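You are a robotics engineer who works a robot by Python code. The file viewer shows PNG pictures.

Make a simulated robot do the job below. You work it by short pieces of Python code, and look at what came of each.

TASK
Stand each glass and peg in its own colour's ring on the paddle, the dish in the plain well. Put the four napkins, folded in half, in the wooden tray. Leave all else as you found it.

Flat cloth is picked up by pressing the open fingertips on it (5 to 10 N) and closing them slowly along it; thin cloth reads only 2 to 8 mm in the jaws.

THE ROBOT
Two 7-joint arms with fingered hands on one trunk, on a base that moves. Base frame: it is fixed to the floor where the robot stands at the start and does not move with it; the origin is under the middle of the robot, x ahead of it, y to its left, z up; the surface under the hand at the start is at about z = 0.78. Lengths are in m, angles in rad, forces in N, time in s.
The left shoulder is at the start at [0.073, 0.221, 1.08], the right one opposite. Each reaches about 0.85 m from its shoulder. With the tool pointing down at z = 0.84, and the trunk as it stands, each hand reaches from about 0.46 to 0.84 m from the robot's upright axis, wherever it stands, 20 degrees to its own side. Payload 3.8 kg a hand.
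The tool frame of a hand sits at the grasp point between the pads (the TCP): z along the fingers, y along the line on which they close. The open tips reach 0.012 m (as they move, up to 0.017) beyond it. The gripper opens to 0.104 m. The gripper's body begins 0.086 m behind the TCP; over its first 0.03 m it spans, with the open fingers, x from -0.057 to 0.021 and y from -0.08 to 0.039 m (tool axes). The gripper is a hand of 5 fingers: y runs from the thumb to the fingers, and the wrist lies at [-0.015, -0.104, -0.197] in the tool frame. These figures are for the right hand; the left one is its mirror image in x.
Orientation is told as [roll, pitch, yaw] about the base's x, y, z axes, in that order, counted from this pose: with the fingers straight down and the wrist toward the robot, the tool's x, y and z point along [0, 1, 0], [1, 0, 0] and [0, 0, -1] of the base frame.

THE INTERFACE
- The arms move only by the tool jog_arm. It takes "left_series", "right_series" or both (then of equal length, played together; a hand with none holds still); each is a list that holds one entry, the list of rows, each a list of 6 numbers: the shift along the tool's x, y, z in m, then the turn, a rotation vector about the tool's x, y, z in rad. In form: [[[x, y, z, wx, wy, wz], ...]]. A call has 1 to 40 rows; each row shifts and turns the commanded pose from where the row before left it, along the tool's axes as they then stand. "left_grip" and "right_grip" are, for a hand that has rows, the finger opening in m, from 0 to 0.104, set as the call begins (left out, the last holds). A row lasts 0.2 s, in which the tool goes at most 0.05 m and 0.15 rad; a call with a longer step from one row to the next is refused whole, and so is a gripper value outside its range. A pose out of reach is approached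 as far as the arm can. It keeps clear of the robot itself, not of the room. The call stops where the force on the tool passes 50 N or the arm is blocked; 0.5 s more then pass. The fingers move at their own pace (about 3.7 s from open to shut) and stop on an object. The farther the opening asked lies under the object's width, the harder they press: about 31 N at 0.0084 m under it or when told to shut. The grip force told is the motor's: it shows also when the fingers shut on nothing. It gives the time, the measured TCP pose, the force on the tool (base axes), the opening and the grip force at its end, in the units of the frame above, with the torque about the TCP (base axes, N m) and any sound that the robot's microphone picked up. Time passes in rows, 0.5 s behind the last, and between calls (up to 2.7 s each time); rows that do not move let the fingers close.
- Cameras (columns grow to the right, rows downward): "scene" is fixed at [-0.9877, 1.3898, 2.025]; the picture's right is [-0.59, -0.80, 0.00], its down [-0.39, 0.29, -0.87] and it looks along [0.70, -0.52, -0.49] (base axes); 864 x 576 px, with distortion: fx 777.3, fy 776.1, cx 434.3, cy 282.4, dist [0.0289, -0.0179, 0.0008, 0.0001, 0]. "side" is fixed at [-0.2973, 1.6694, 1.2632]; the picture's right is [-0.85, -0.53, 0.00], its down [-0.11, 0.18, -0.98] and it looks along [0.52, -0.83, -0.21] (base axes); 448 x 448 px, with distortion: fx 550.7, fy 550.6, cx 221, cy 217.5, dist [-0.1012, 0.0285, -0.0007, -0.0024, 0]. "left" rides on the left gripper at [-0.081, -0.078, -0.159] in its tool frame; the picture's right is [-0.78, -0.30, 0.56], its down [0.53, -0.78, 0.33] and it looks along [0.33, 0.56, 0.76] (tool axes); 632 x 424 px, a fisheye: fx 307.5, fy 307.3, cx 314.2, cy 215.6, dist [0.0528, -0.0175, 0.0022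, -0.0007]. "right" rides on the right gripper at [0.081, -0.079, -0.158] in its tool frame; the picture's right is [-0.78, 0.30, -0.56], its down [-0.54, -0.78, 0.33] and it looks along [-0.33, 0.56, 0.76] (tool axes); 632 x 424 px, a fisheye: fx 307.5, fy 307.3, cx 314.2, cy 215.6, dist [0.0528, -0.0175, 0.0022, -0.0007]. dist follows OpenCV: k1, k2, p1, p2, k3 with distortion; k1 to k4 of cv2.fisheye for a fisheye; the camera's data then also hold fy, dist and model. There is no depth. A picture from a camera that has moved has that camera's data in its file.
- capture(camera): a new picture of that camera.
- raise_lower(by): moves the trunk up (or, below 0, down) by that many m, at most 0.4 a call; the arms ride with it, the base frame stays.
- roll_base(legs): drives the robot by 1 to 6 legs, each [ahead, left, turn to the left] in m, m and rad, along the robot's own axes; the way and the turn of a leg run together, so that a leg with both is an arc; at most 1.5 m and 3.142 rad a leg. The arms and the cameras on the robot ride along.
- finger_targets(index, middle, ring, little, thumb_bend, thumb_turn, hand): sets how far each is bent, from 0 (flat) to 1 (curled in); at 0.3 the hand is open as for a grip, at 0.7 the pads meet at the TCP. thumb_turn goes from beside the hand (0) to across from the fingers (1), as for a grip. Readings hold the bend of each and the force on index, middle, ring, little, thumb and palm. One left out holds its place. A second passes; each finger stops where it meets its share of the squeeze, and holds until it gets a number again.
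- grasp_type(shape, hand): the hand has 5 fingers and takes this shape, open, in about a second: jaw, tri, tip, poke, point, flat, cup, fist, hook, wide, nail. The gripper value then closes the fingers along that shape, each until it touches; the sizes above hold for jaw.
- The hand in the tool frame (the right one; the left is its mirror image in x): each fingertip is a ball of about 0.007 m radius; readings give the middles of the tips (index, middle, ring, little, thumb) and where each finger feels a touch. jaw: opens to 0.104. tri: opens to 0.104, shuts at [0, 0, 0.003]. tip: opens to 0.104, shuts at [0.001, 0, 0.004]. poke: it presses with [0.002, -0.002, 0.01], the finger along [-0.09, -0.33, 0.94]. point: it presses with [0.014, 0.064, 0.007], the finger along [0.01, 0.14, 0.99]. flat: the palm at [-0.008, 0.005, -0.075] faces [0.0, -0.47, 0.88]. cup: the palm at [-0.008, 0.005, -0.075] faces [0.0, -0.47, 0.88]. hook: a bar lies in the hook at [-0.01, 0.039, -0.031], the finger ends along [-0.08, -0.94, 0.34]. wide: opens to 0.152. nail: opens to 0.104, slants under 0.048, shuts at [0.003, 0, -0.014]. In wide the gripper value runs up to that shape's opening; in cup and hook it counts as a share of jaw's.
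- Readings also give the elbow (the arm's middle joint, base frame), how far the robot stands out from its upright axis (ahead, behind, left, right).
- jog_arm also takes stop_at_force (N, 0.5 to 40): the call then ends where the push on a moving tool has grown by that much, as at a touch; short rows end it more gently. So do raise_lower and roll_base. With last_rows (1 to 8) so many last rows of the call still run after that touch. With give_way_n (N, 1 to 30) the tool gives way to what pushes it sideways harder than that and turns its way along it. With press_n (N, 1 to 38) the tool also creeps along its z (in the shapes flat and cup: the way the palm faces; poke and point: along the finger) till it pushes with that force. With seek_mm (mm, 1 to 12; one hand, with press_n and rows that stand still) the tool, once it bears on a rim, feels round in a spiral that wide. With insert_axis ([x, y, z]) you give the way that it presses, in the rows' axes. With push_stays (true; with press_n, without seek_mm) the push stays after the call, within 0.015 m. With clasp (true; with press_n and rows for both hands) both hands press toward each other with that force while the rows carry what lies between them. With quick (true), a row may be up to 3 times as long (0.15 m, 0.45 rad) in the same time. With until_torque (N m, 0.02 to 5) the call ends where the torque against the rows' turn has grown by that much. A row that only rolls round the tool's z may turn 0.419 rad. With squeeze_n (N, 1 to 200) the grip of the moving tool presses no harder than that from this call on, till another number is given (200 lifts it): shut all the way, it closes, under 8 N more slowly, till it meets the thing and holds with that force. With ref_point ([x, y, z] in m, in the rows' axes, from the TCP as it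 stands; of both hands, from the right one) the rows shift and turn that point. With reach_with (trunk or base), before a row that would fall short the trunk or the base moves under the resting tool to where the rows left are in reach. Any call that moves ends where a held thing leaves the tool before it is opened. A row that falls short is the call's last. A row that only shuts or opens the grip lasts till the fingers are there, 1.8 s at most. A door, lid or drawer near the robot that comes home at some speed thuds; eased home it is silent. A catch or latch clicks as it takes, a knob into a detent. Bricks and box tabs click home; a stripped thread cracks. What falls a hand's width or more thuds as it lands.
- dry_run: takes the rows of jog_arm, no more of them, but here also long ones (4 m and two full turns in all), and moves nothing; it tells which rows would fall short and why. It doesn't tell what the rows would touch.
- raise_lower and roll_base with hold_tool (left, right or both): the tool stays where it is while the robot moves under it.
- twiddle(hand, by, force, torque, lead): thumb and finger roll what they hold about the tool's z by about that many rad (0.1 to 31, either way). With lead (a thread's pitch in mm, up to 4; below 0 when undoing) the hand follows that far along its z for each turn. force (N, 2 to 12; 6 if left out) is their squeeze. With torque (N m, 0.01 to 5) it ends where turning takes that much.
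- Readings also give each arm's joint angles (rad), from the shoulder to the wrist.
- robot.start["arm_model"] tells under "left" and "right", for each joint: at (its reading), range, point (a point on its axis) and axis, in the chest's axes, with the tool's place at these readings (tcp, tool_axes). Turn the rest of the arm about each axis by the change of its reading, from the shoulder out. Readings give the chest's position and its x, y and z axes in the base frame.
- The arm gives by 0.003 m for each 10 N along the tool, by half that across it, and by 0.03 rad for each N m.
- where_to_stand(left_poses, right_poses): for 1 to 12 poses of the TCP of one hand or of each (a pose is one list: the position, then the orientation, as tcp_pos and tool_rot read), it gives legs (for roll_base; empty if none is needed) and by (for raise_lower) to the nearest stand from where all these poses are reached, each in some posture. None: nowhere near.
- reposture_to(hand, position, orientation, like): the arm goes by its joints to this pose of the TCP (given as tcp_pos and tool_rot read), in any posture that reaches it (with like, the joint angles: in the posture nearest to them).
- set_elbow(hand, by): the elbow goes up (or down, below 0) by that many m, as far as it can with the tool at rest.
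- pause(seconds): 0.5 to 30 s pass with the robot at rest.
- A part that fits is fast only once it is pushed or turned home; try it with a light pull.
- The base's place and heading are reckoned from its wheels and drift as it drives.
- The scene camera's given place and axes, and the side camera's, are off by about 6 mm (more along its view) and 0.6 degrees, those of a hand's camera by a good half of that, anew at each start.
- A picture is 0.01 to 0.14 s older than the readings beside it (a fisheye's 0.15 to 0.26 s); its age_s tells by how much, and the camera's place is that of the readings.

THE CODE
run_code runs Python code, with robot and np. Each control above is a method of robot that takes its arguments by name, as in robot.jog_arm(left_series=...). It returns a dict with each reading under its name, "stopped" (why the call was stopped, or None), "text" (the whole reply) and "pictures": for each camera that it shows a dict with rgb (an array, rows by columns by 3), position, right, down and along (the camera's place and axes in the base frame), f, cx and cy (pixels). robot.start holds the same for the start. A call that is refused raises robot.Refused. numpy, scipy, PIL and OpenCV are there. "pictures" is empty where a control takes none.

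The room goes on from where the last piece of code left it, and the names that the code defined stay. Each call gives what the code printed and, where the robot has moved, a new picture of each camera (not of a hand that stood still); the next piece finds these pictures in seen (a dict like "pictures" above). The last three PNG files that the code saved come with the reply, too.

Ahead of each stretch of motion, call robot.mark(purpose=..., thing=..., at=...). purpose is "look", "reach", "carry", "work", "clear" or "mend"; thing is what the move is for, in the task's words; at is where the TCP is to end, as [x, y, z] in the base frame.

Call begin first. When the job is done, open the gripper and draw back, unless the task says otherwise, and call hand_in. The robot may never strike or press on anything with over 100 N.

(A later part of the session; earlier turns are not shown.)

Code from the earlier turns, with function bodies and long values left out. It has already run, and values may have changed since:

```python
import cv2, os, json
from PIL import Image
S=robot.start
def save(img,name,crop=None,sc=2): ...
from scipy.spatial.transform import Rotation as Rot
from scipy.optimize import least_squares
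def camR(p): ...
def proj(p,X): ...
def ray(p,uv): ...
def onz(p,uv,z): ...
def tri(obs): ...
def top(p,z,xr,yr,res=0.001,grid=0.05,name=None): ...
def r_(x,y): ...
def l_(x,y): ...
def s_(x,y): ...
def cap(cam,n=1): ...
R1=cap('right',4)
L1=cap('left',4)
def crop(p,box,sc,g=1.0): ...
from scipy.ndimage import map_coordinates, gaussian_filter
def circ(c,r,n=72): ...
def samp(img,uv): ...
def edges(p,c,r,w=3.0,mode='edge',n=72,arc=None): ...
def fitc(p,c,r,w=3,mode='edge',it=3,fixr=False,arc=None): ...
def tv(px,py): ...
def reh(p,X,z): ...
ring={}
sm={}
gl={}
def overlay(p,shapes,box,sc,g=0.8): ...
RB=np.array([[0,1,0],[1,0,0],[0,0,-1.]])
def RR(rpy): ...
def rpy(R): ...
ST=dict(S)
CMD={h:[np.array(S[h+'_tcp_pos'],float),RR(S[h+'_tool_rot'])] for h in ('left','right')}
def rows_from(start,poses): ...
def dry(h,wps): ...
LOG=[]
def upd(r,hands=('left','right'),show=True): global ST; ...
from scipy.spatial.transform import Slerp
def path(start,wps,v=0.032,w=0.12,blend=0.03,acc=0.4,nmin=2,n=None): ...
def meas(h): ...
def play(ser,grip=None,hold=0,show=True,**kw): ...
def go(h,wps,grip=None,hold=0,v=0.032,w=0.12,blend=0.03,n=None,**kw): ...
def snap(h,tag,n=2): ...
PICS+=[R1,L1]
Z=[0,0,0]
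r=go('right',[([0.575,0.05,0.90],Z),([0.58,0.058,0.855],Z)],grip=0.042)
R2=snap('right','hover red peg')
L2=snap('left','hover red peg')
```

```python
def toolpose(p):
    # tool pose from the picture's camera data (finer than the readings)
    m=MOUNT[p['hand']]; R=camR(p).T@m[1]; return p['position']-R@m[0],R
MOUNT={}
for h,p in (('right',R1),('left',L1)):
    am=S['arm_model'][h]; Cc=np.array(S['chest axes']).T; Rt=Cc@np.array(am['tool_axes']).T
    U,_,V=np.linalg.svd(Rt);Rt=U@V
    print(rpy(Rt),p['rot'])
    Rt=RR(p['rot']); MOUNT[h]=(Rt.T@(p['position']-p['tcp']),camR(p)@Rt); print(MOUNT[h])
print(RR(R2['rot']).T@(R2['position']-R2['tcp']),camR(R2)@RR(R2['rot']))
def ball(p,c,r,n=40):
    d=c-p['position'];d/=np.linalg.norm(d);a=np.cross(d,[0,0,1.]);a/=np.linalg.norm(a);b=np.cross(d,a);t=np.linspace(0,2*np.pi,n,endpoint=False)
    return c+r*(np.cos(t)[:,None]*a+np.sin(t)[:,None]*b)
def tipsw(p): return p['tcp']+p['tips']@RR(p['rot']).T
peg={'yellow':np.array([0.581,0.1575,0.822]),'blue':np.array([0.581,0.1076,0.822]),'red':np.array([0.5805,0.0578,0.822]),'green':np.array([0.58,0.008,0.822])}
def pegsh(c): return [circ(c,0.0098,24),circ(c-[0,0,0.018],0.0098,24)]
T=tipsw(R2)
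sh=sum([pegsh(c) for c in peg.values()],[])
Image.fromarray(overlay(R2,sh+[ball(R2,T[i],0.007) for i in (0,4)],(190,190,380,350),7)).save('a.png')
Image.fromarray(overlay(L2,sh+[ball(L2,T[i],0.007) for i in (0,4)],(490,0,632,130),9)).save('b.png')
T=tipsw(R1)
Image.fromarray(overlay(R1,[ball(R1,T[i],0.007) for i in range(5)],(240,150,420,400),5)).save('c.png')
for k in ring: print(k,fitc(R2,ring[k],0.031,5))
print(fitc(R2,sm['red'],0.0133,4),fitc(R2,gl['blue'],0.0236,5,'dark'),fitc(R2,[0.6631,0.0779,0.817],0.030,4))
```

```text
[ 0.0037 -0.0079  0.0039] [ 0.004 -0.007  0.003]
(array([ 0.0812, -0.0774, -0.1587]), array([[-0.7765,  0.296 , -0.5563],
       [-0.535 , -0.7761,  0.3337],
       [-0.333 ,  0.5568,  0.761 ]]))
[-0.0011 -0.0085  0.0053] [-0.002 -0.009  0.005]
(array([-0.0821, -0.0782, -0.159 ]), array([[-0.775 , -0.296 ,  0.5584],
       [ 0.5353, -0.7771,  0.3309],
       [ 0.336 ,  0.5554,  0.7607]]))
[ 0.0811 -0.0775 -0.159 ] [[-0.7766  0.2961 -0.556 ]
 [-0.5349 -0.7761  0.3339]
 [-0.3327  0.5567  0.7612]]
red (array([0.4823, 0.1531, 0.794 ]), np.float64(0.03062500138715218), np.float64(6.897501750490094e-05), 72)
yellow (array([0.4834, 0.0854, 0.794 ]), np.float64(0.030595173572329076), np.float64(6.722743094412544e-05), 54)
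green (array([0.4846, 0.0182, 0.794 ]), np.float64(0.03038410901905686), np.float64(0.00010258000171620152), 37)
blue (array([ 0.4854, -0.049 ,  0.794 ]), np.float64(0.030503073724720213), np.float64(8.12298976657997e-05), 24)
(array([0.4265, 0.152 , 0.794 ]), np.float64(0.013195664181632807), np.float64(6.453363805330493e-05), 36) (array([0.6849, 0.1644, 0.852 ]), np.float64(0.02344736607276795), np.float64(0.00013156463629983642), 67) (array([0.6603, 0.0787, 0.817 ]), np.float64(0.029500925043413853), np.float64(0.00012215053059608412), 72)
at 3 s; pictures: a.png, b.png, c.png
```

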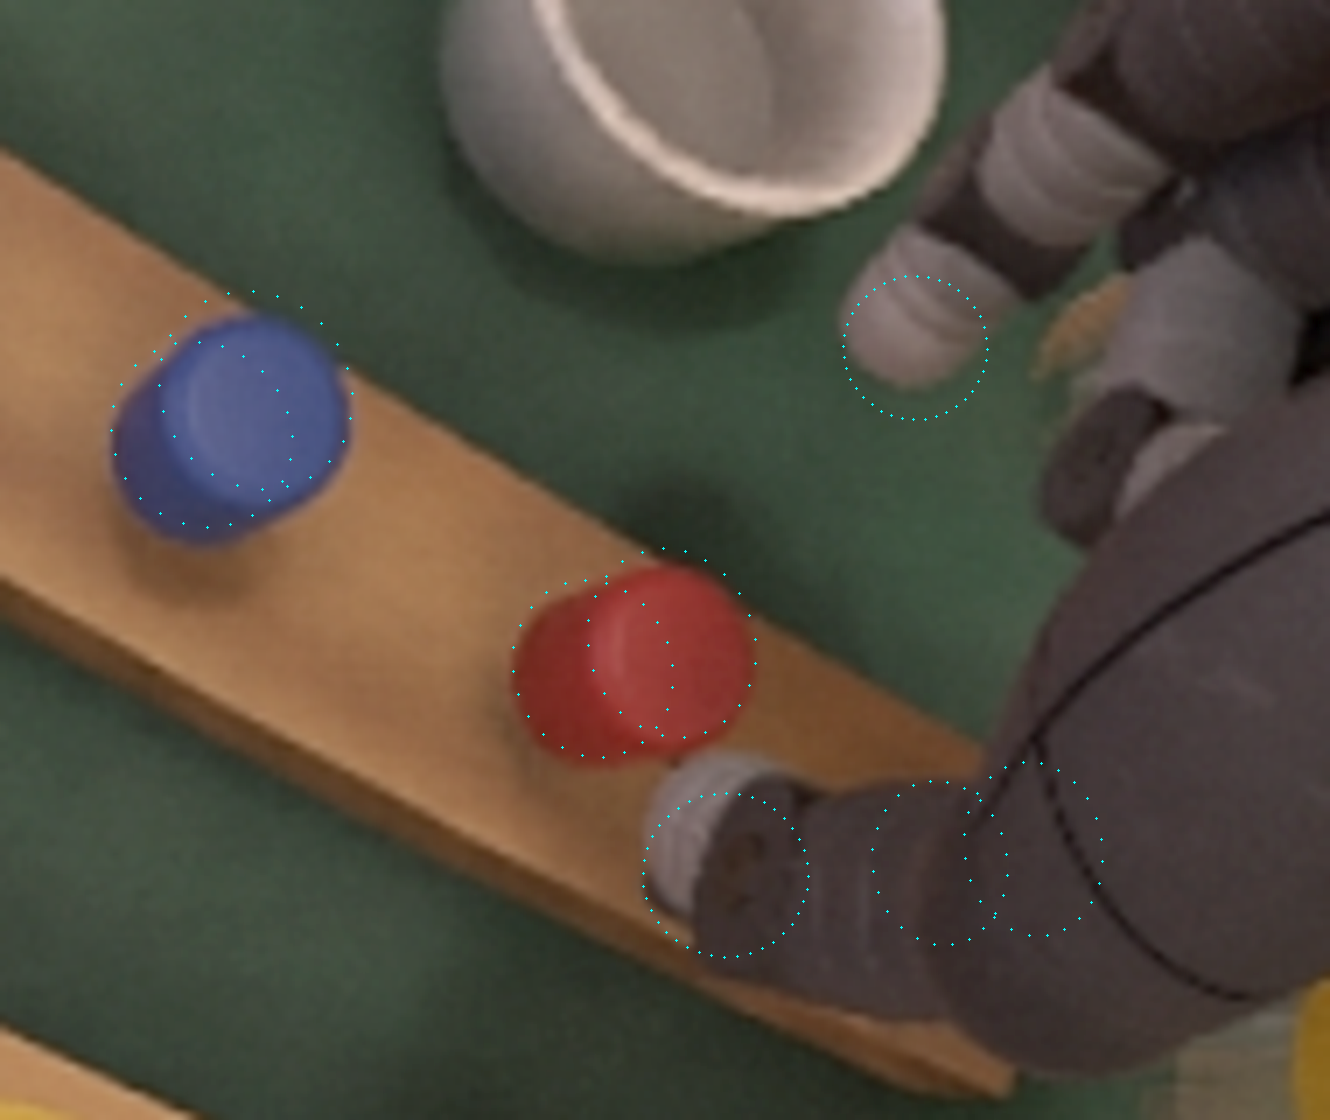

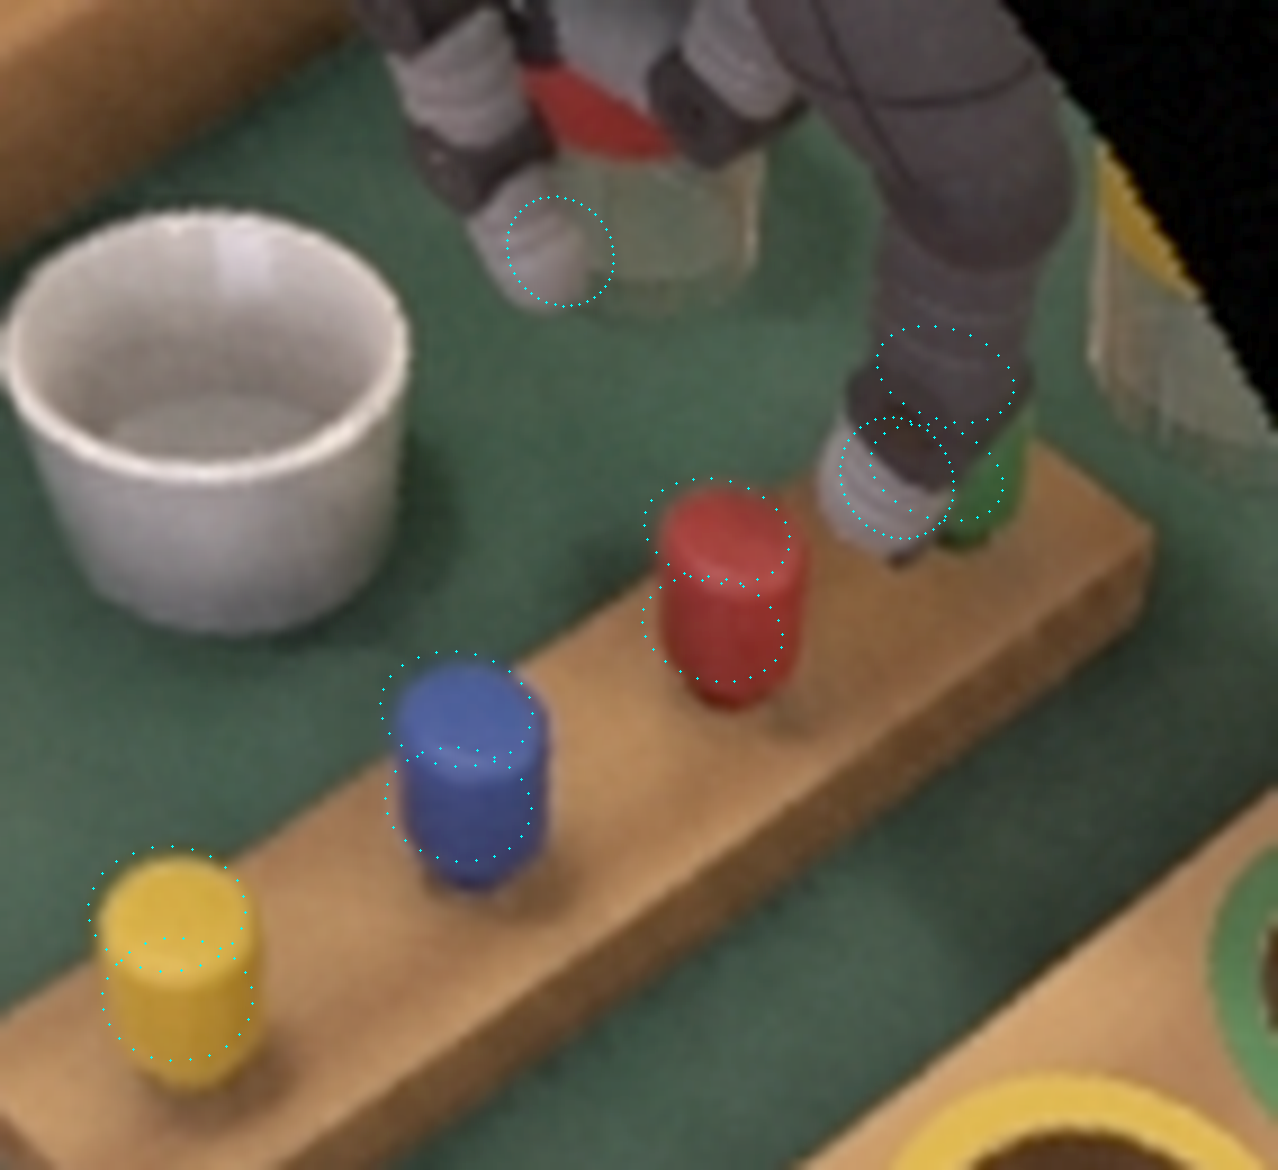

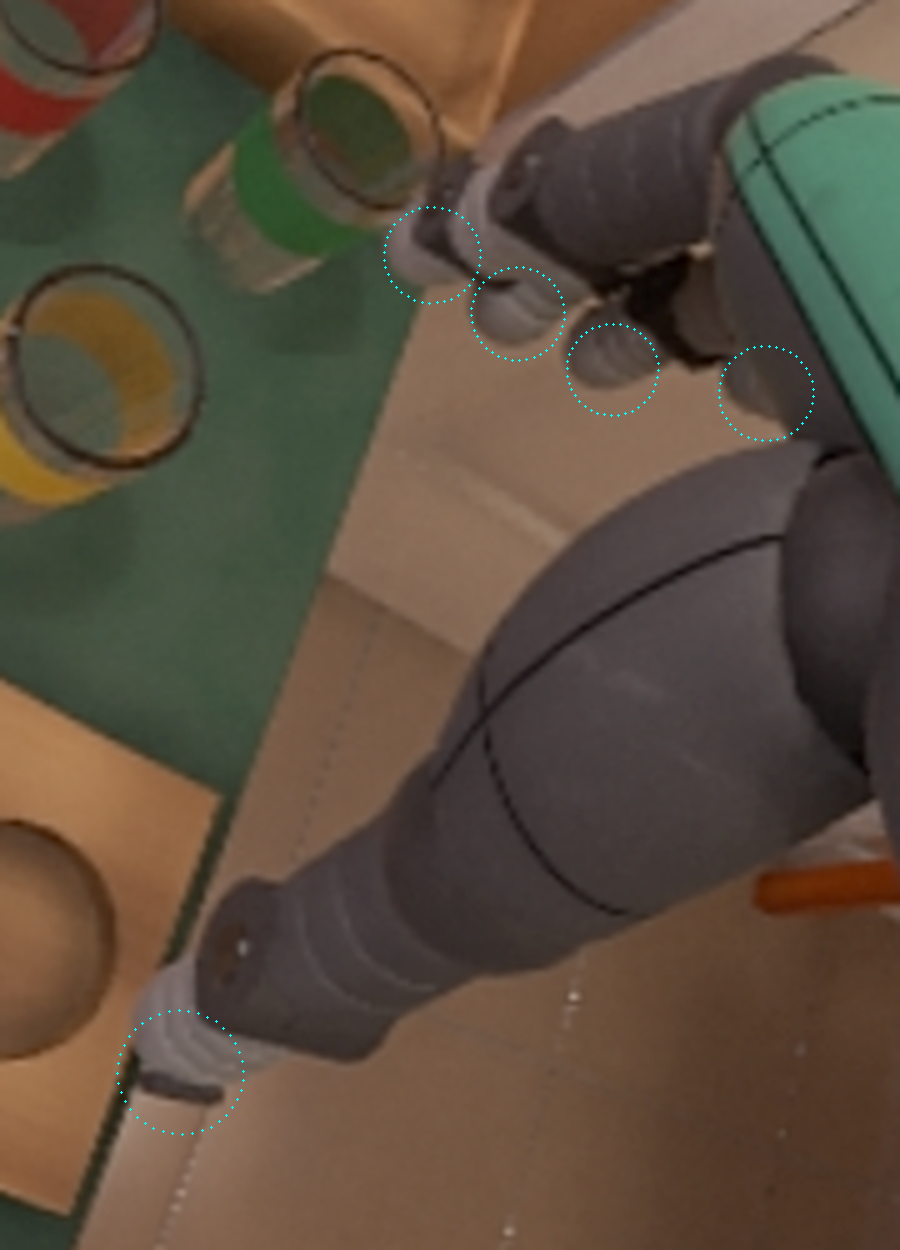

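```python
MOUNT['right']=(np.array([0.0811,-0.0775,-0.1589]),camR(R2)@RR(R2['rot']))
def corr(p,dm,da):
    """picture with corrected pose. dm: mount error (tool axes shift, cam rotvec); da: arm error (base shift, base rotvec about TCP)"""
    t,R=p['_tp']; m=MOUNT[p['hand']]
    R2_=Rot.from_rotvec(da[3:]).as_matrix()@R; t2=t+da[:3]
    M=Rot.from_rotvec(dm[3:]).as_matrix()@m[1]@R2_.T
    q=dict(p); q['position']=t2+R2_@(m[0]+dm[:3]); q['right'],q['down'],q['along']=M; q['T']=(t2,R2_); return q
def prep(p):
    p['_tp']=toolpose(p); p.setdefault('obs',[]); p.setdefault('da',np.zeros(6)); return p
# solids of revolution: list of (r,z below top)
def solid(c,prof,ax=None,n=48):
    a=np.linspace(0,2*np.pi,n,endpoint=False)
    X=np.concatenate([np.stack([r*np.cos(a),r*np.sin(a),np.full(n,-d)],-1) for r,d in prof])
    if ax is not None: X=X@Rot.from_rotvec([ax[0],ax[1],0]).as_matrix().T
    return X+c
def headprof(r,hh,f=0.0018): return [(r-f,0),(r-0.3*f,0.3*f),(r,f),(r,hh-f),(r-0.3*f,hh-0.3*f),(r-f,hh)]
def sil(p,X,dirs):
    uv=proj(p,X); d=np.stack([np.cos(dirs),np.sin(dirs)],-1); s=uv@d.T; i=s.argmax(0); return uv[i],d,s.max(0)
def hull_edges(p,X,w=3,n=60,mode='chroma'):
    uv=proj(p,X).astype(np.float32); H=cv2.convexHull(uv)[:,0].astype(float); H=np.r_[H,H[:1]]
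    s=np.r_[0,np.cumsum(np.linalg.norm(np.diff(H,axis=0),axis=1))]; ss=np.linspace(0,s[-1],n,endpoint=False)
    U=np.stack([np.interp(ss,s,H[:,k]) for k in (0,1)],-1); t=np.roll(U,-1,0)-np.roll(U,1,0); nr=np.stack([t[:,1],-t[:,0]],-1); nr/=np.linalg.norm(nr,axis=1)[:,None]
    if ((U-U.mean(0))*nr).sum()<0: nr=-nr
    q=np.arange(-w,w+1e-6,0.1); P=U[:,None]+nr[:,None]*q[None,:,None]; V=gaussian_filter(samp(p['rgb'],P),(0,4,0),mode='nearest')
    G=np.gradient(V,axis=1); u=V/np.linalg.norm(V,axis=-1,keepdims=True).clip(1)
    g=np.linalg.norm(G-0.6*(G*u).sum(-1,keepdims=True)*u,axis=-1); i=g.argmax(1); ok=(i>1)&(i<len(q)-2)
    return P[np.arange(n),i][ok],nr[ok]
def hull_res(p,X,E,N): return (E*N).sum(1)-(proj(p,X)@N.T).max(0)
def circ_res(p,c,r,E):
    W=onz(p,E,c[2]); d=W-c; d[:,2]=0; u=d/np.linalg.norm(d,axis=1)[:,None]; X=c+u*r
    t=np.stack([-u[:,1],u[:,0],0*u[:,0]],-1); a=proj(p,X); b=proj(p,X+1e-4*t)-a; b/=np.linalg.norm(b,axis=1)[:,None]
    e=E-a; return e[:,0]*b[:,1]-e[:,1]*b[:,0]
COL=['red','yellow','green','blue']
W={}
for k in COL:
    W['ring_'+k]=ring[k][:2].copy();W['sm_'+k]=sm[k][:2].copy();W['gl_'+k]=gl[k][:2].copy();W['peg_'+k]=peg[k][:2].copy()
W.update(plain=np.array([0.467,-0.1205]),dish=np.array([0.662,0.078]),zp=np.array([0.794]),zg=np.array([0.852]),zd=np.array([0.817]),zpeg=np.array([0.822]),
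 r_ring=np.array([0.0308]),r_sm=np.array([0.0132]),r_gl=np.array([0.0235]),r_dish=np.array([0.0292]),r_plain=np.array([0.0286]),r_peg=np.array([0.0096]),h_peg=np.array([0.018]),
 pinkNR=np.array([0.663,0.209]),orFR=np.array([0.62,0.2016]),pinkFR=np.array([0.92,0.203]),zt=np.array([0.78]),
 dm_right=np.zeros(6),dm_left=np.zeros(6),da_right=np.zeros(6),da_left=np.zeros(6))
def feat(W,k):
    t=k.split('_')[0]
    z,r={'ring':('zp','r_ring'),'sm':('zp','r_sm'),'gl':('zg','r_gl'),'dish':('zd','r_dish'),'plain':('zp','r_plain'),'peg':('zpeg','r_peg')}[t]
    return np.r_[W[k],W[z]],W[r][0]
def cam(p,W_=None,da=None):
    W_=W if W_ is None else W_
    return corr(p,W_['dm_'+p['hand']],W_['da_'+p['hand']]+(p['da'] if da is None else da))
def observe(p,names,w=4):
    q=cam(p); p['obs']=[o for o in p['obs'] if o[1] not in names]
    for k in names:
        c,r=feat(W,k)
        if k.startswith('peg'):
            pr=headprof(r,W['h_peg'][0]); c=c.copy()
            for it in range(3):
                E,N=hull_edges(q,solid(c,pr),w if it==0 else 2)
                s=least_squares(lambda x:hull_res(q,solid(np.r_[x,c[2]],pr),E,N),c[:2],loss='cauchy',f_scale=0.3,x_scale=0.001); c[:2]=s.x
            ok=np.abs(s.fun)<1.0; p['obs'].append(('peg',k,E[ok],N[ok]))
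        else:
            md={'gl':'dark','dish':'bright'}.get(k.split('_')[0],'edge')
            c2,r2,e,n=fitc(q,c,r,w,md); E=edges(q,c2,r2,1.5,md); E=E[np.abs(circ_res(q,c2,r2,E))<0.7]
            if len(E)>12: p['obs'].append(('circ',k,E))
def res_pic(p,q,W_):
    out=[]
    for o in p['obs']:
        if o[0]=='circ':
            c,r=feat(W_,o[1]); out.append(circ_res(q,c,r,o[2])/(0.6 if o[1][:2] in('ri','sm') else 1.0))
        elif o[0]=='peg':
            c,r=feat(W_,o[1]); out.append(hull_res(q,solid(c,headprof(r,W_['h_peg'][0])),o[2],o[3])/1.0)
        elif o[0]=='pt': out.append((proj(q,np.r_[W_[o[1]],W_['zt']])-o[2])/0.5)
        elif o[0]=='tip': out.append((proj(q,q['T'][0]+q['T'][1]@o[3])-o[2])/o[4])
    return np.concatenate(out) if out else np.zeros(0)
def BA(pics,cross=(),verbose=True):
    keys=list(W); x0=np.concatenate([W[k] for k in keys]+[p['da'] for p in pics]); W0={k:v.copy() for k,v in W.items()}
    def unp(x):
        W_={};i=0
        for k in keys: W_[k]=x[i:i+len(W0[k])];i+=len(W0[k])
        return W_,x[i:].reshape(-1,6)
    def f(x):
        W_,D=unp(x);out=[];Q={}
        for p,d in zip(pics,D):
            q=cam(p,W_,d);Q[id(p)]=q;r=res_pic(p,q,W_); out+=[r/np.sqrt(1+np.abs(r)),d[:3]/0.0012,d[3:]/0.002]
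        for (pa,pb,tip,uv,sg) in cross:
            T=Q[id(pb)]['T']; out.append((proj(Q[id(pa)],T[0]+T[1]@tip)-uv)/sg)
        for h in('left','right'): out+=[W_['dm_'+h][:3]/0.0025,W_['dm_'+h][3:]/0.005,W_['da_'+h][:3]/0.002,W_['da_'+h][3:]/0.004]
        out+=[(W_[k]-W0[k])/0.05 for k in keys if k[:3] not in('dm_','da_')]
        return np.concatenate(out)
    s=least_squares(f,x0,x_scale=0.001,diff_step=None,max_nfev=15); W_,D=unp(s.x)
    for k in keys: W[k]=W_[k].copy()
    for p,d in zip(pics,D):
        p['da']=d.copy()
        if verbose: print(p['hand'],p['tag'],'rms',round(float(np.sqrt(np.mean(res_pic(p,cam(p),W)**2))),2),np.round((d+W['da_'+p['hand']])*1000,1))
for p in (R1,L1,R2): prep(p)
for it in range(2):
    observe(R1,[a+k for a in('ring_','sm_','gl_','peg_') for k in COL]+['plain','dish'])
    observe(L1,['ring_red','ring_yellow','sm_red','gl_blue','dish']+['peg_'+k for k in COL])
    observe(R2,['ring_'+k for k in COL]+['sm_red','gl_blue','dish','peg_red','peg_blue','peg_yellow'])
    if it==0:
        c2=lambda x,y:np.array([(x+.5)/2.2-.5,(y+.5)/2.2-.5])
        R1['obs']+=[('pt','pinkNR',np.array(r_(322,262))),('pt','orFR',np.array(r_(271,324))),('pt','pinkFR',np.array(r_(611,59)))]
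        L1['obs']+=[('pt','pinkNR',np.array(l_(786,321))),('pt','orFR',np.array(l_(855,371))),('pt','pinkFR',np.array(l_(565,93)))]
        R2['obs']+=[('pt','pinkNR',c2(356,270)),('pt','orFR',c2(305,351)),('pt','pinkFR',c2(608,48))]
        u7=lambda x,y:np.array([190+(x+.5)/7-.5,190+(y+.5)/7-.5]); u5=lambda x,y:np.array([240+(x+.5)/5-.5,150+(y+.5)/5-.5]); u9=lambda x,y:np.array([490+(x+.5)/9-.5,(y+.5)/9-.5])
        R2['obs']+=[('tip','i',u7(912,318),R2['tips'][0],1.0),('tip','t',u7(728,836),R2['tips'][4],1.5)]
        R1['obs']+=[('tip','i',u5(432,238),R1['tips'][0],1.5),('tip','m',u5(517,298),R1['tips'][1],1.2),('tip','r',u5(614,346),R1['tips'][2],1.2),('tip','t',u5(192,1036),R1['tips'][4],2.5)]
        CROSS=[(L1,R2,R2['tips'][0],u9(541,255),0.8),(L1,R2,R2['tips'][4],u9(876,492),1.0)]
    BA([R1,L1,R2],CROSS)
for k,v in W.items(): print(k,np.round(v*1000,1))
print('true TCP now',cam(R2)['T'][0],R2['tcp'])
```

```text
right start rms 0.23 [ 0.1  1.5  0.  -4.2  1.8 -1.5]
left start rms 0.23 [-0.  -1.3 -0.4  0.   2.3  2.3]
right hover red peg rms 0.28 [ 0.3  0.9  0.6 -3.2  3.6 -2.3]
right start rms 0.24 [-0.   1.4 -0.1 -3.8  1.9 -1.6]
left start rms 0.23 [-0.1 -1.3 -0.4 -0.1  2.3  2.3]
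right hover red peg rms 0.27 [ 0.2  0.9  0.7 -3.1  3.9 -2.4]
ring_red [478.7 153.6]
sm_red [422.8 153. ]
gl_red [662.8 -20. ]
peg_red [576.2  56.5]
ring_yellow [479.4  85.8]
sm_yellow [423.4  85.3]
gl_yellow [578.  -71.1]
peg_yellow [576.4 156.3]
ring_green [480.1  18. ]
sm_green [424.1  17.3]
gl_green [ 684.  -107.4]
peg_green [575.8   6.8]
ring_blue [480.8 -49.9]
sm_blue [424.8 -50.6]
gl_blue [684.9 164.7]
peg_blue [576.2 106.5]
plain [ 461.5 -120.9]
dish [659.7  77.4]
zp [796.9]
zg [850.5]
zd [814.6]
zpeg [824.5]
r_ring [30.7]
r_sm [13.1]
r_gl [23.5]
r_dish [28.2]
r_plain [28.7]
r_peg [9.7]
h_peg [21.6]
pinkNR [659.1 206.8]
orFR [616.2 200.2]
pinkFR [913. 201.]
zt [779.9]
dm_right [ 0.7 -2.4 -2.3  7.9 -1.4  2.5]
dm_left [-1.5 -0.1  0.4  3.3 -1.8  1.6]
da_right [ 0.1  1.   0.3 -3.1  2.6 -1.8]
da_left [-0.  -1.  -0.3 -0.1  1.8  1.9]
true TCP now [0.5801 0.0589 0.8557] [0.5799 0.0581 0.8549]
at 3 s; pictures: none, as the robot has not moved
```

```python
r=go('right',[([0.576,0.0556,0.838],Z),([0.576,0.0556,0.820],Z)],grip=0.032,v=0.015,hold=1)
print(ST['right_fingertips'])
R3=prep(snap('right','at red peg'));L3=snap('left','at red peg')
R3['da']=R2['da'].copy()
observe(R3,['ring_red','ring_yellow','ring_green','gl_blue','dish','peg_blue','peg_yellow','peg_red'])
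BA([R1,L1,R2,R3],CROSS)
q=cam(R3);T=q['T'][0]+R3['tips']@q['T'][1].T
print(T[[0,4]],feat(W,'peg_red'))
L3=prep(L3);L3['da']=L1['da'].copy();ql=cam(L3)
sh=[solid(feat(W,'peg_'+k)[0],[(0.0097,0),(0.0097,0.02)],n=24) for k in COL]
Image.fromarray(overlay(q,sh+[ball(q,T[i],0.007) for i in (0,4)],(220,190,380,350),7)).save('a.png')
Image.fromarray(overlay(ql,sh+[ball(ql,T[i],0.007) for i in (0,4)],(490,0,632,130),9)).save('b.png')
```

```text
right t 4.6 pos [0.5762, 0.0557, 0.8199] rot [0.0, 0.0, 0.005] F [0.0, -0.1, 0.2] T [0.01, 0.01, 0.0] w 0.0299 gf 0.1 ff [0.1, 0.1, 0.1, 0.0, 0.1, 0.0]
   err mm [ 0.2  0.1 -0.1] rot [0.    0.    0.005]
   >> right joints allow a turn about the tool's z of: [1.396, -0.873]
[[-0.0006, 0.0229, 0.0052], [-0.0089, -0.0045, -0.0464], [-0.0248, -0.0065, -0.0547], [-0.0367, -0.0082, -0.0613], [-0.0003, -0.0235, 0.003]]
right start rms 0.24 [-0.1  1.5 -0.1 -3.9  1.8 -1.2]
left start rms 0.24 [-0.2 -1.2 -0.4 -0.1  2.   2.6]
right hover red peg rms 0.26 [ 0.3  1.1  0.5 -3.1  3.8 -1.9]
right at red peg rms 0.29 [ 0.4  0.3  0.5 -2.8  2.2 -2.3]
[[0.5996 0.0556 0.815 ]
 [0.5532 0.0557 0.8174]] (array([0.5764, 0.0567, 0.824 ]), np.float64(0.009734668999833966))
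at 5 s; pictures: scene, right, side, a.png, b.png
```

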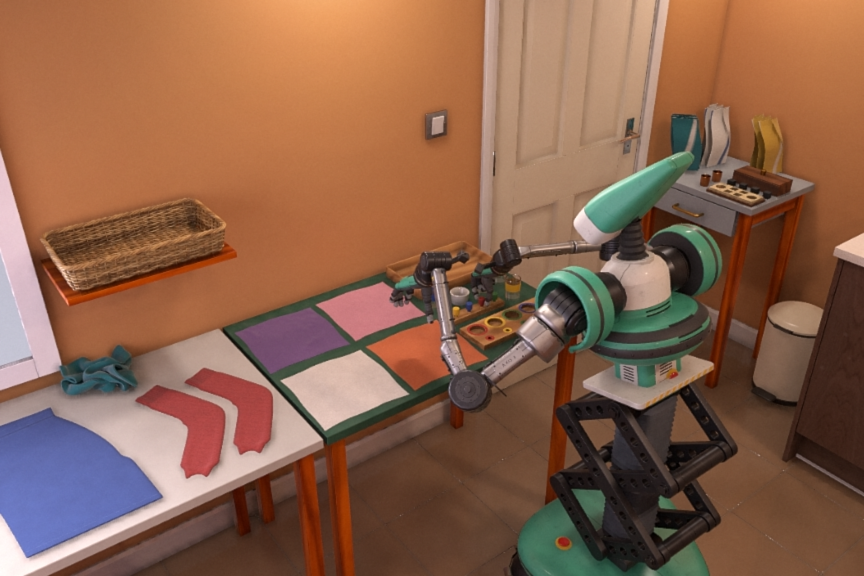

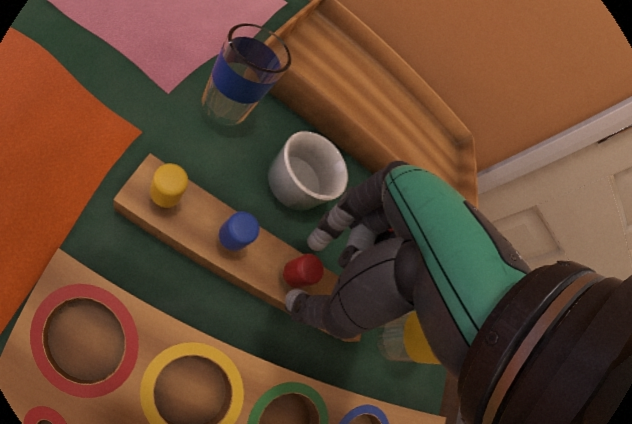

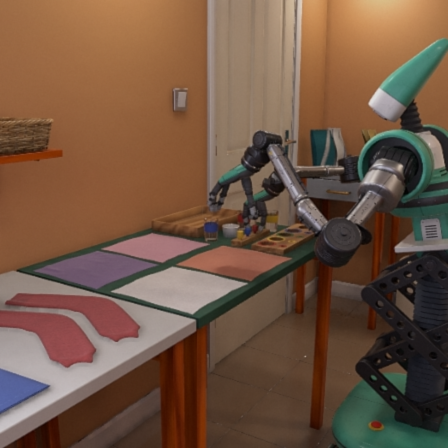

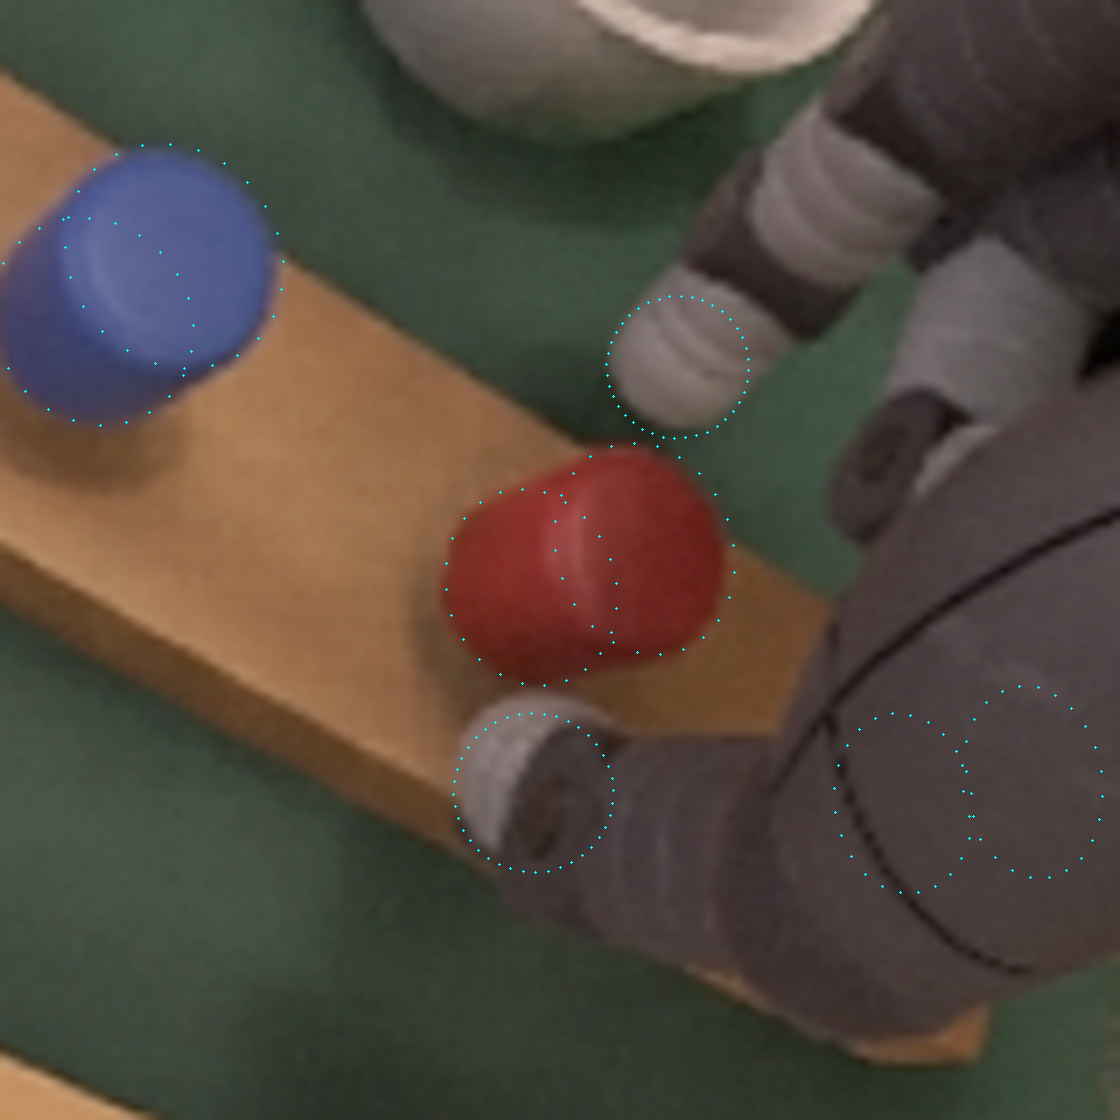

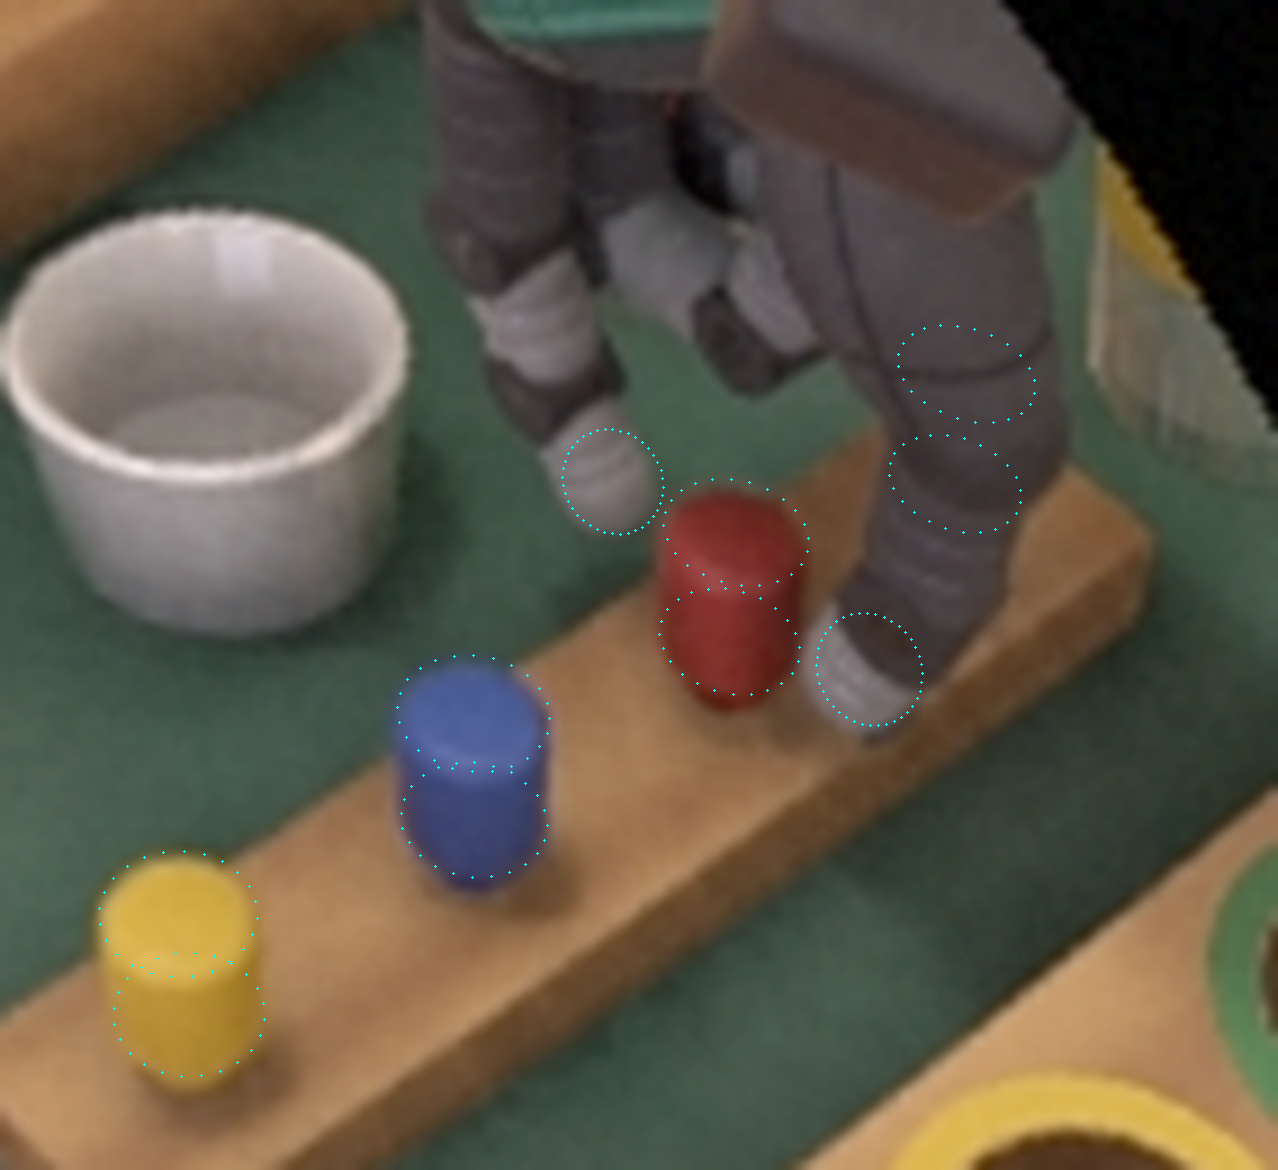

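```python
r=play({'right':[(np.array([0.576,0.0565,0.820]),RR(Z))]},grip=0.0,hold=4,squeeze_n=10)
print(r['text'])
R4=prep(snap('right','closed red peg'));L4=snap('left','closed red peg')
Image.fromarray(crop(R4,(220,190,380,350),7,0.8)).save('a.png')
Image.fromarray(crop(L4,(490,0,632,130),9,0.8)).save('b.png')
```

```text
right t 6.6 pos [0.5763, 0.0564, 0.8196] rot [0.0, 0.0, 0.005] F [-0.5, -0.7, 0.4] T [0.1, -0.03, 0.04] w 0.0116 gf 9.5 ff [9.8, 0.1, 0.0, 0.1, 9.8, 0.0]
   err mm [ 0.3 -0.1 -0.4] rot [0.    0.    0.005]
   >> right joints allow a turn about the tool's z of: [1.396, -0.873]
t: 6.6
left_tcp_pos: [0.4673, 0.374, 0.9492]
left_tool_rot: [-0.002, -0.009, 0.005]
left_force: [-0.3, -0.2, 0.0]
left_mean force: [-0.23, -0.21, 0.0]
left_torque: [0.04, -0.04, 0.01]
left_grip_width: 0.1038
left_grip_force: 0.0
left_shape: jaw
left_bend: [0.3, 0.3, 0.3, 0.3, 0.3, 0.97]
left_finger forces: [0.0, 0.0, 0.0, 0.0, 0.0, 0.1]
left_fingertips: [[-0.0057, 0.0583, 0.0024], [0.0109, 0.059, 0.0045], [0.0279, 0.0596, -0.0002], [0.0426, 0.0571, -0.0195], [-0.0001, -0.0589, 0.0011]]
left_joint angles: [0.403, 0.929, 0.354, 2.183, 0.991, -1.733, 0.304]
left_elbow: [0.1301, 0.461, 0.922]
right_tcp_pos: [0.5763, 0.0564, 0.8196]
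right_tool_rot: [0.0, 0.0, 0.005]
right_force: [-0.5, -0.7, 0.4]
right_mean force: [-0.37, -0.5, 0.18]
right_torque: [0.1, -0.03, 0.04]
right_grip_width: 0.0116
right_grip_force: 9.5
right_shape: tip
right_bend: [0.65, 0.99, 1.0, 1.0, 0.64, 1.0]
right_finger forces: [9.8, 0.1, 0.0, 0.1, 9.8, 0.0]
right_fingertips: [[0.001, 0.0123, 0.0037], [-0.009, -0.0031, -0.0568], [-0.0248, -0.0064, -0.064], [-0.0356, -0.0073, -0.0693], [0.0004, -0.0173, 0.0032]]
right_touch: [[0.0009, 0.0069, 0.0042], -, -, -, [0.0014, -0.0112, 0.003]]
right_joint angles: [1.492, 0.251, -1.412, 1.567, -2.48, 1.457, -1.855]
right_elbow: [0.351, -0.265, 1.0]
right joints allow a turn about the tool's z of: [1.396, -0.873]
trunk travel left (down, up): [-0.165, 0.291]
robot x, y, heading: [0.0027, 0.0009, 0.003]
stands out: [0.62, 0.32, 0.54, 0.33]
chest position: [0.0338, 0.0001, 1.0894]
chest axes: [[0.9758, 0.0, -0.2188], [0.0, 1.0, -0.0001], [0.2188, 0.0001, 0.9758]]
at 7 s; pictures: scene, right, side, a.png, b.png
```

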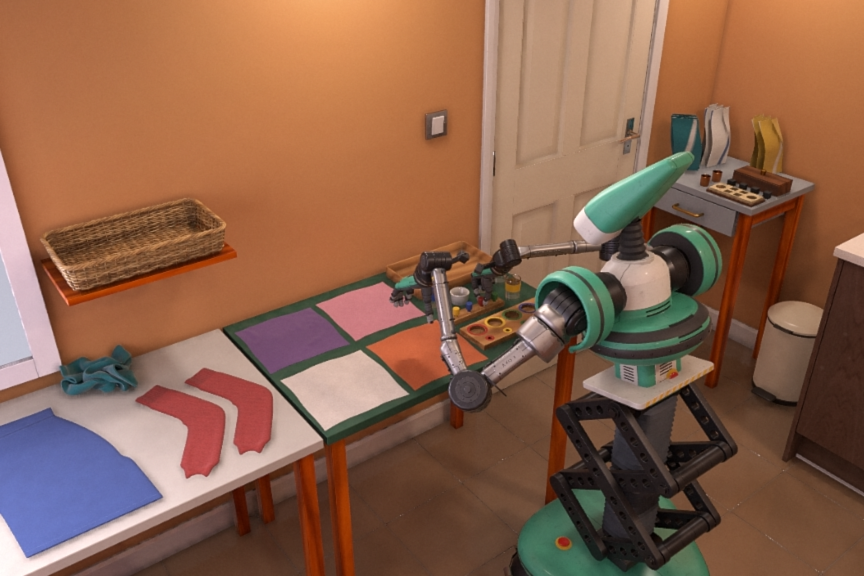

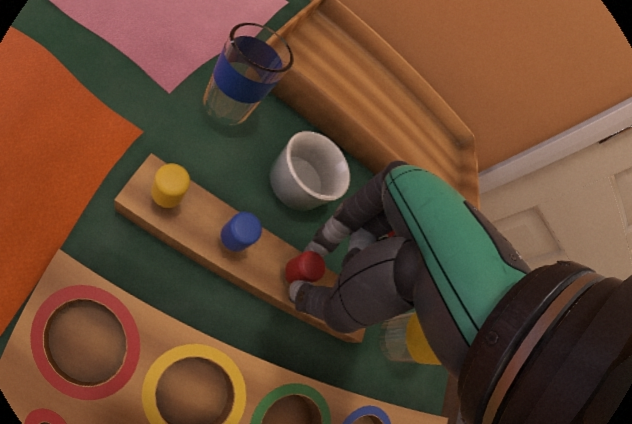

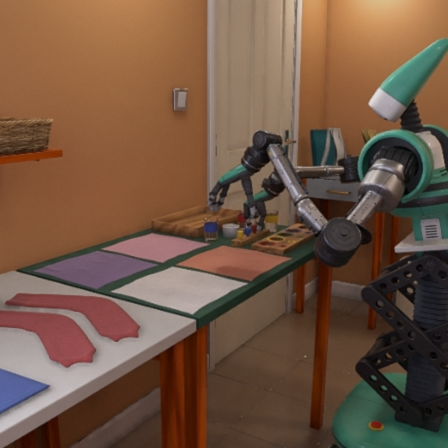

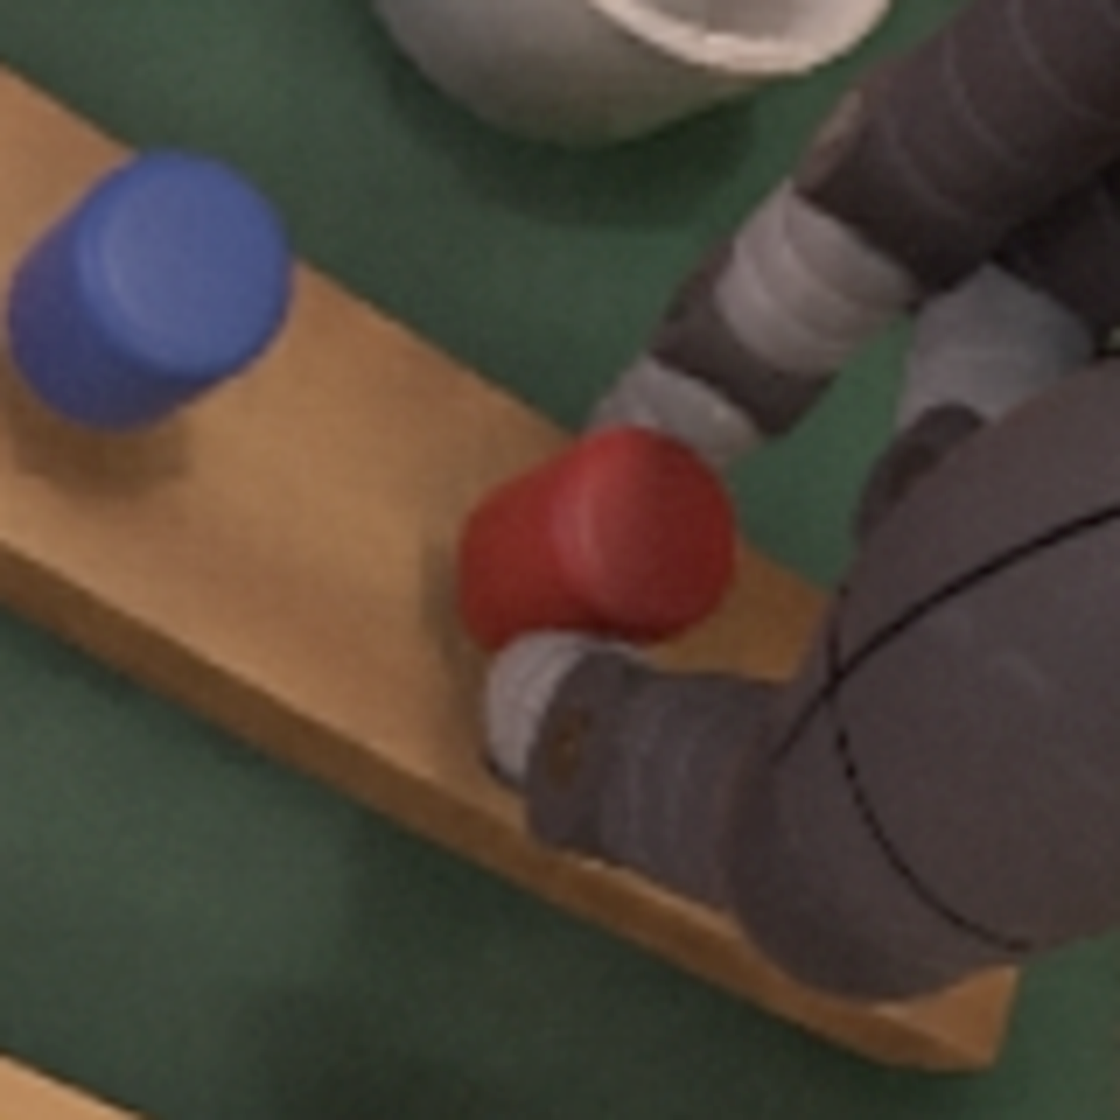

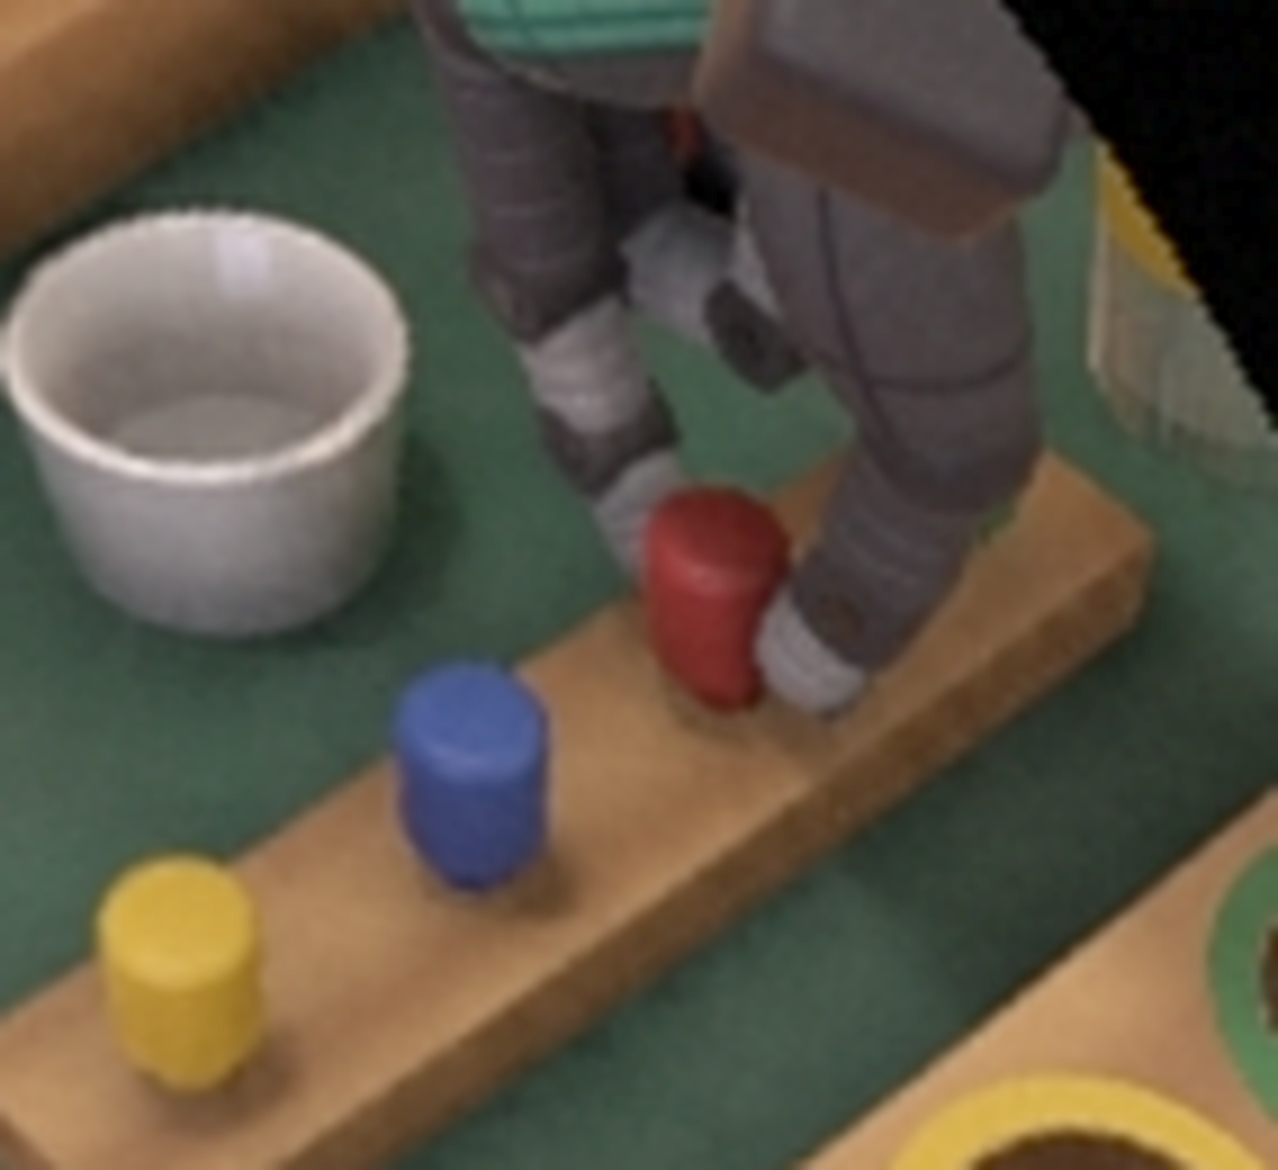

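```python
robot.mark(purpose='carry',thing='red peg',at=[0.423,0.153,0.82])
p0=CMD['right'][0].copy()
ps=[(p0+[0,0,d],RR(Z)) for d in (0.003,0.008,0.016)]
ps+=path(ps[-1],[(p0+[0,0,0.048],Z),([0.4228,0.1528,0.866],Z),([0.4228,0.1528,0.843],Z)],v=0.028,blend=0.018)
r=play({'right':ps},hold=1)
print(ST['right_fingertips'],ST.get('right_touch'))
R5=prep(snap('right','over red hole',3));L5=prep(snap('left','over red hole',3))
Image.fromarray(crop(R5,(220,190,380,350),7,0.8)).save('a.png')
Image.fromarray(crop(L5,(490,100,632,290),6,0.8)).save('b.png')
```

```text
right t 9.8 pos [0.4221, 0.1526, 0.8423] rot [0.002, 0.002, 0.007] F [-0.7, 0.1, -0.2] T [-0.01, -0.1, -0.01] w 0.0116 gf 9.8 ff [9.8, 0.0, 0.0, 0.0, 9.8, 0.0]
   err mm [-0.7 -0.2 -0.7] rot [0.002 0.002 0.007]
   >> right joints allow a turn about the tool's z of: [1.222, -1.396]
[[0.001, 0.0123, 0.0037], [-0.0094, -0.0022, -0.0591], [-0.0252, -0.0037, -0.0663], [-0.0374, -0.0058, -0.071], [0.0004, -0.0173, 0.0032]] [[0.0011, 0.0065, 0.0051], None, None, None, [0.0006, -0.0112, 0.0028]]
at 10 s; pictures: scene, right, side, a.png, b.png
```

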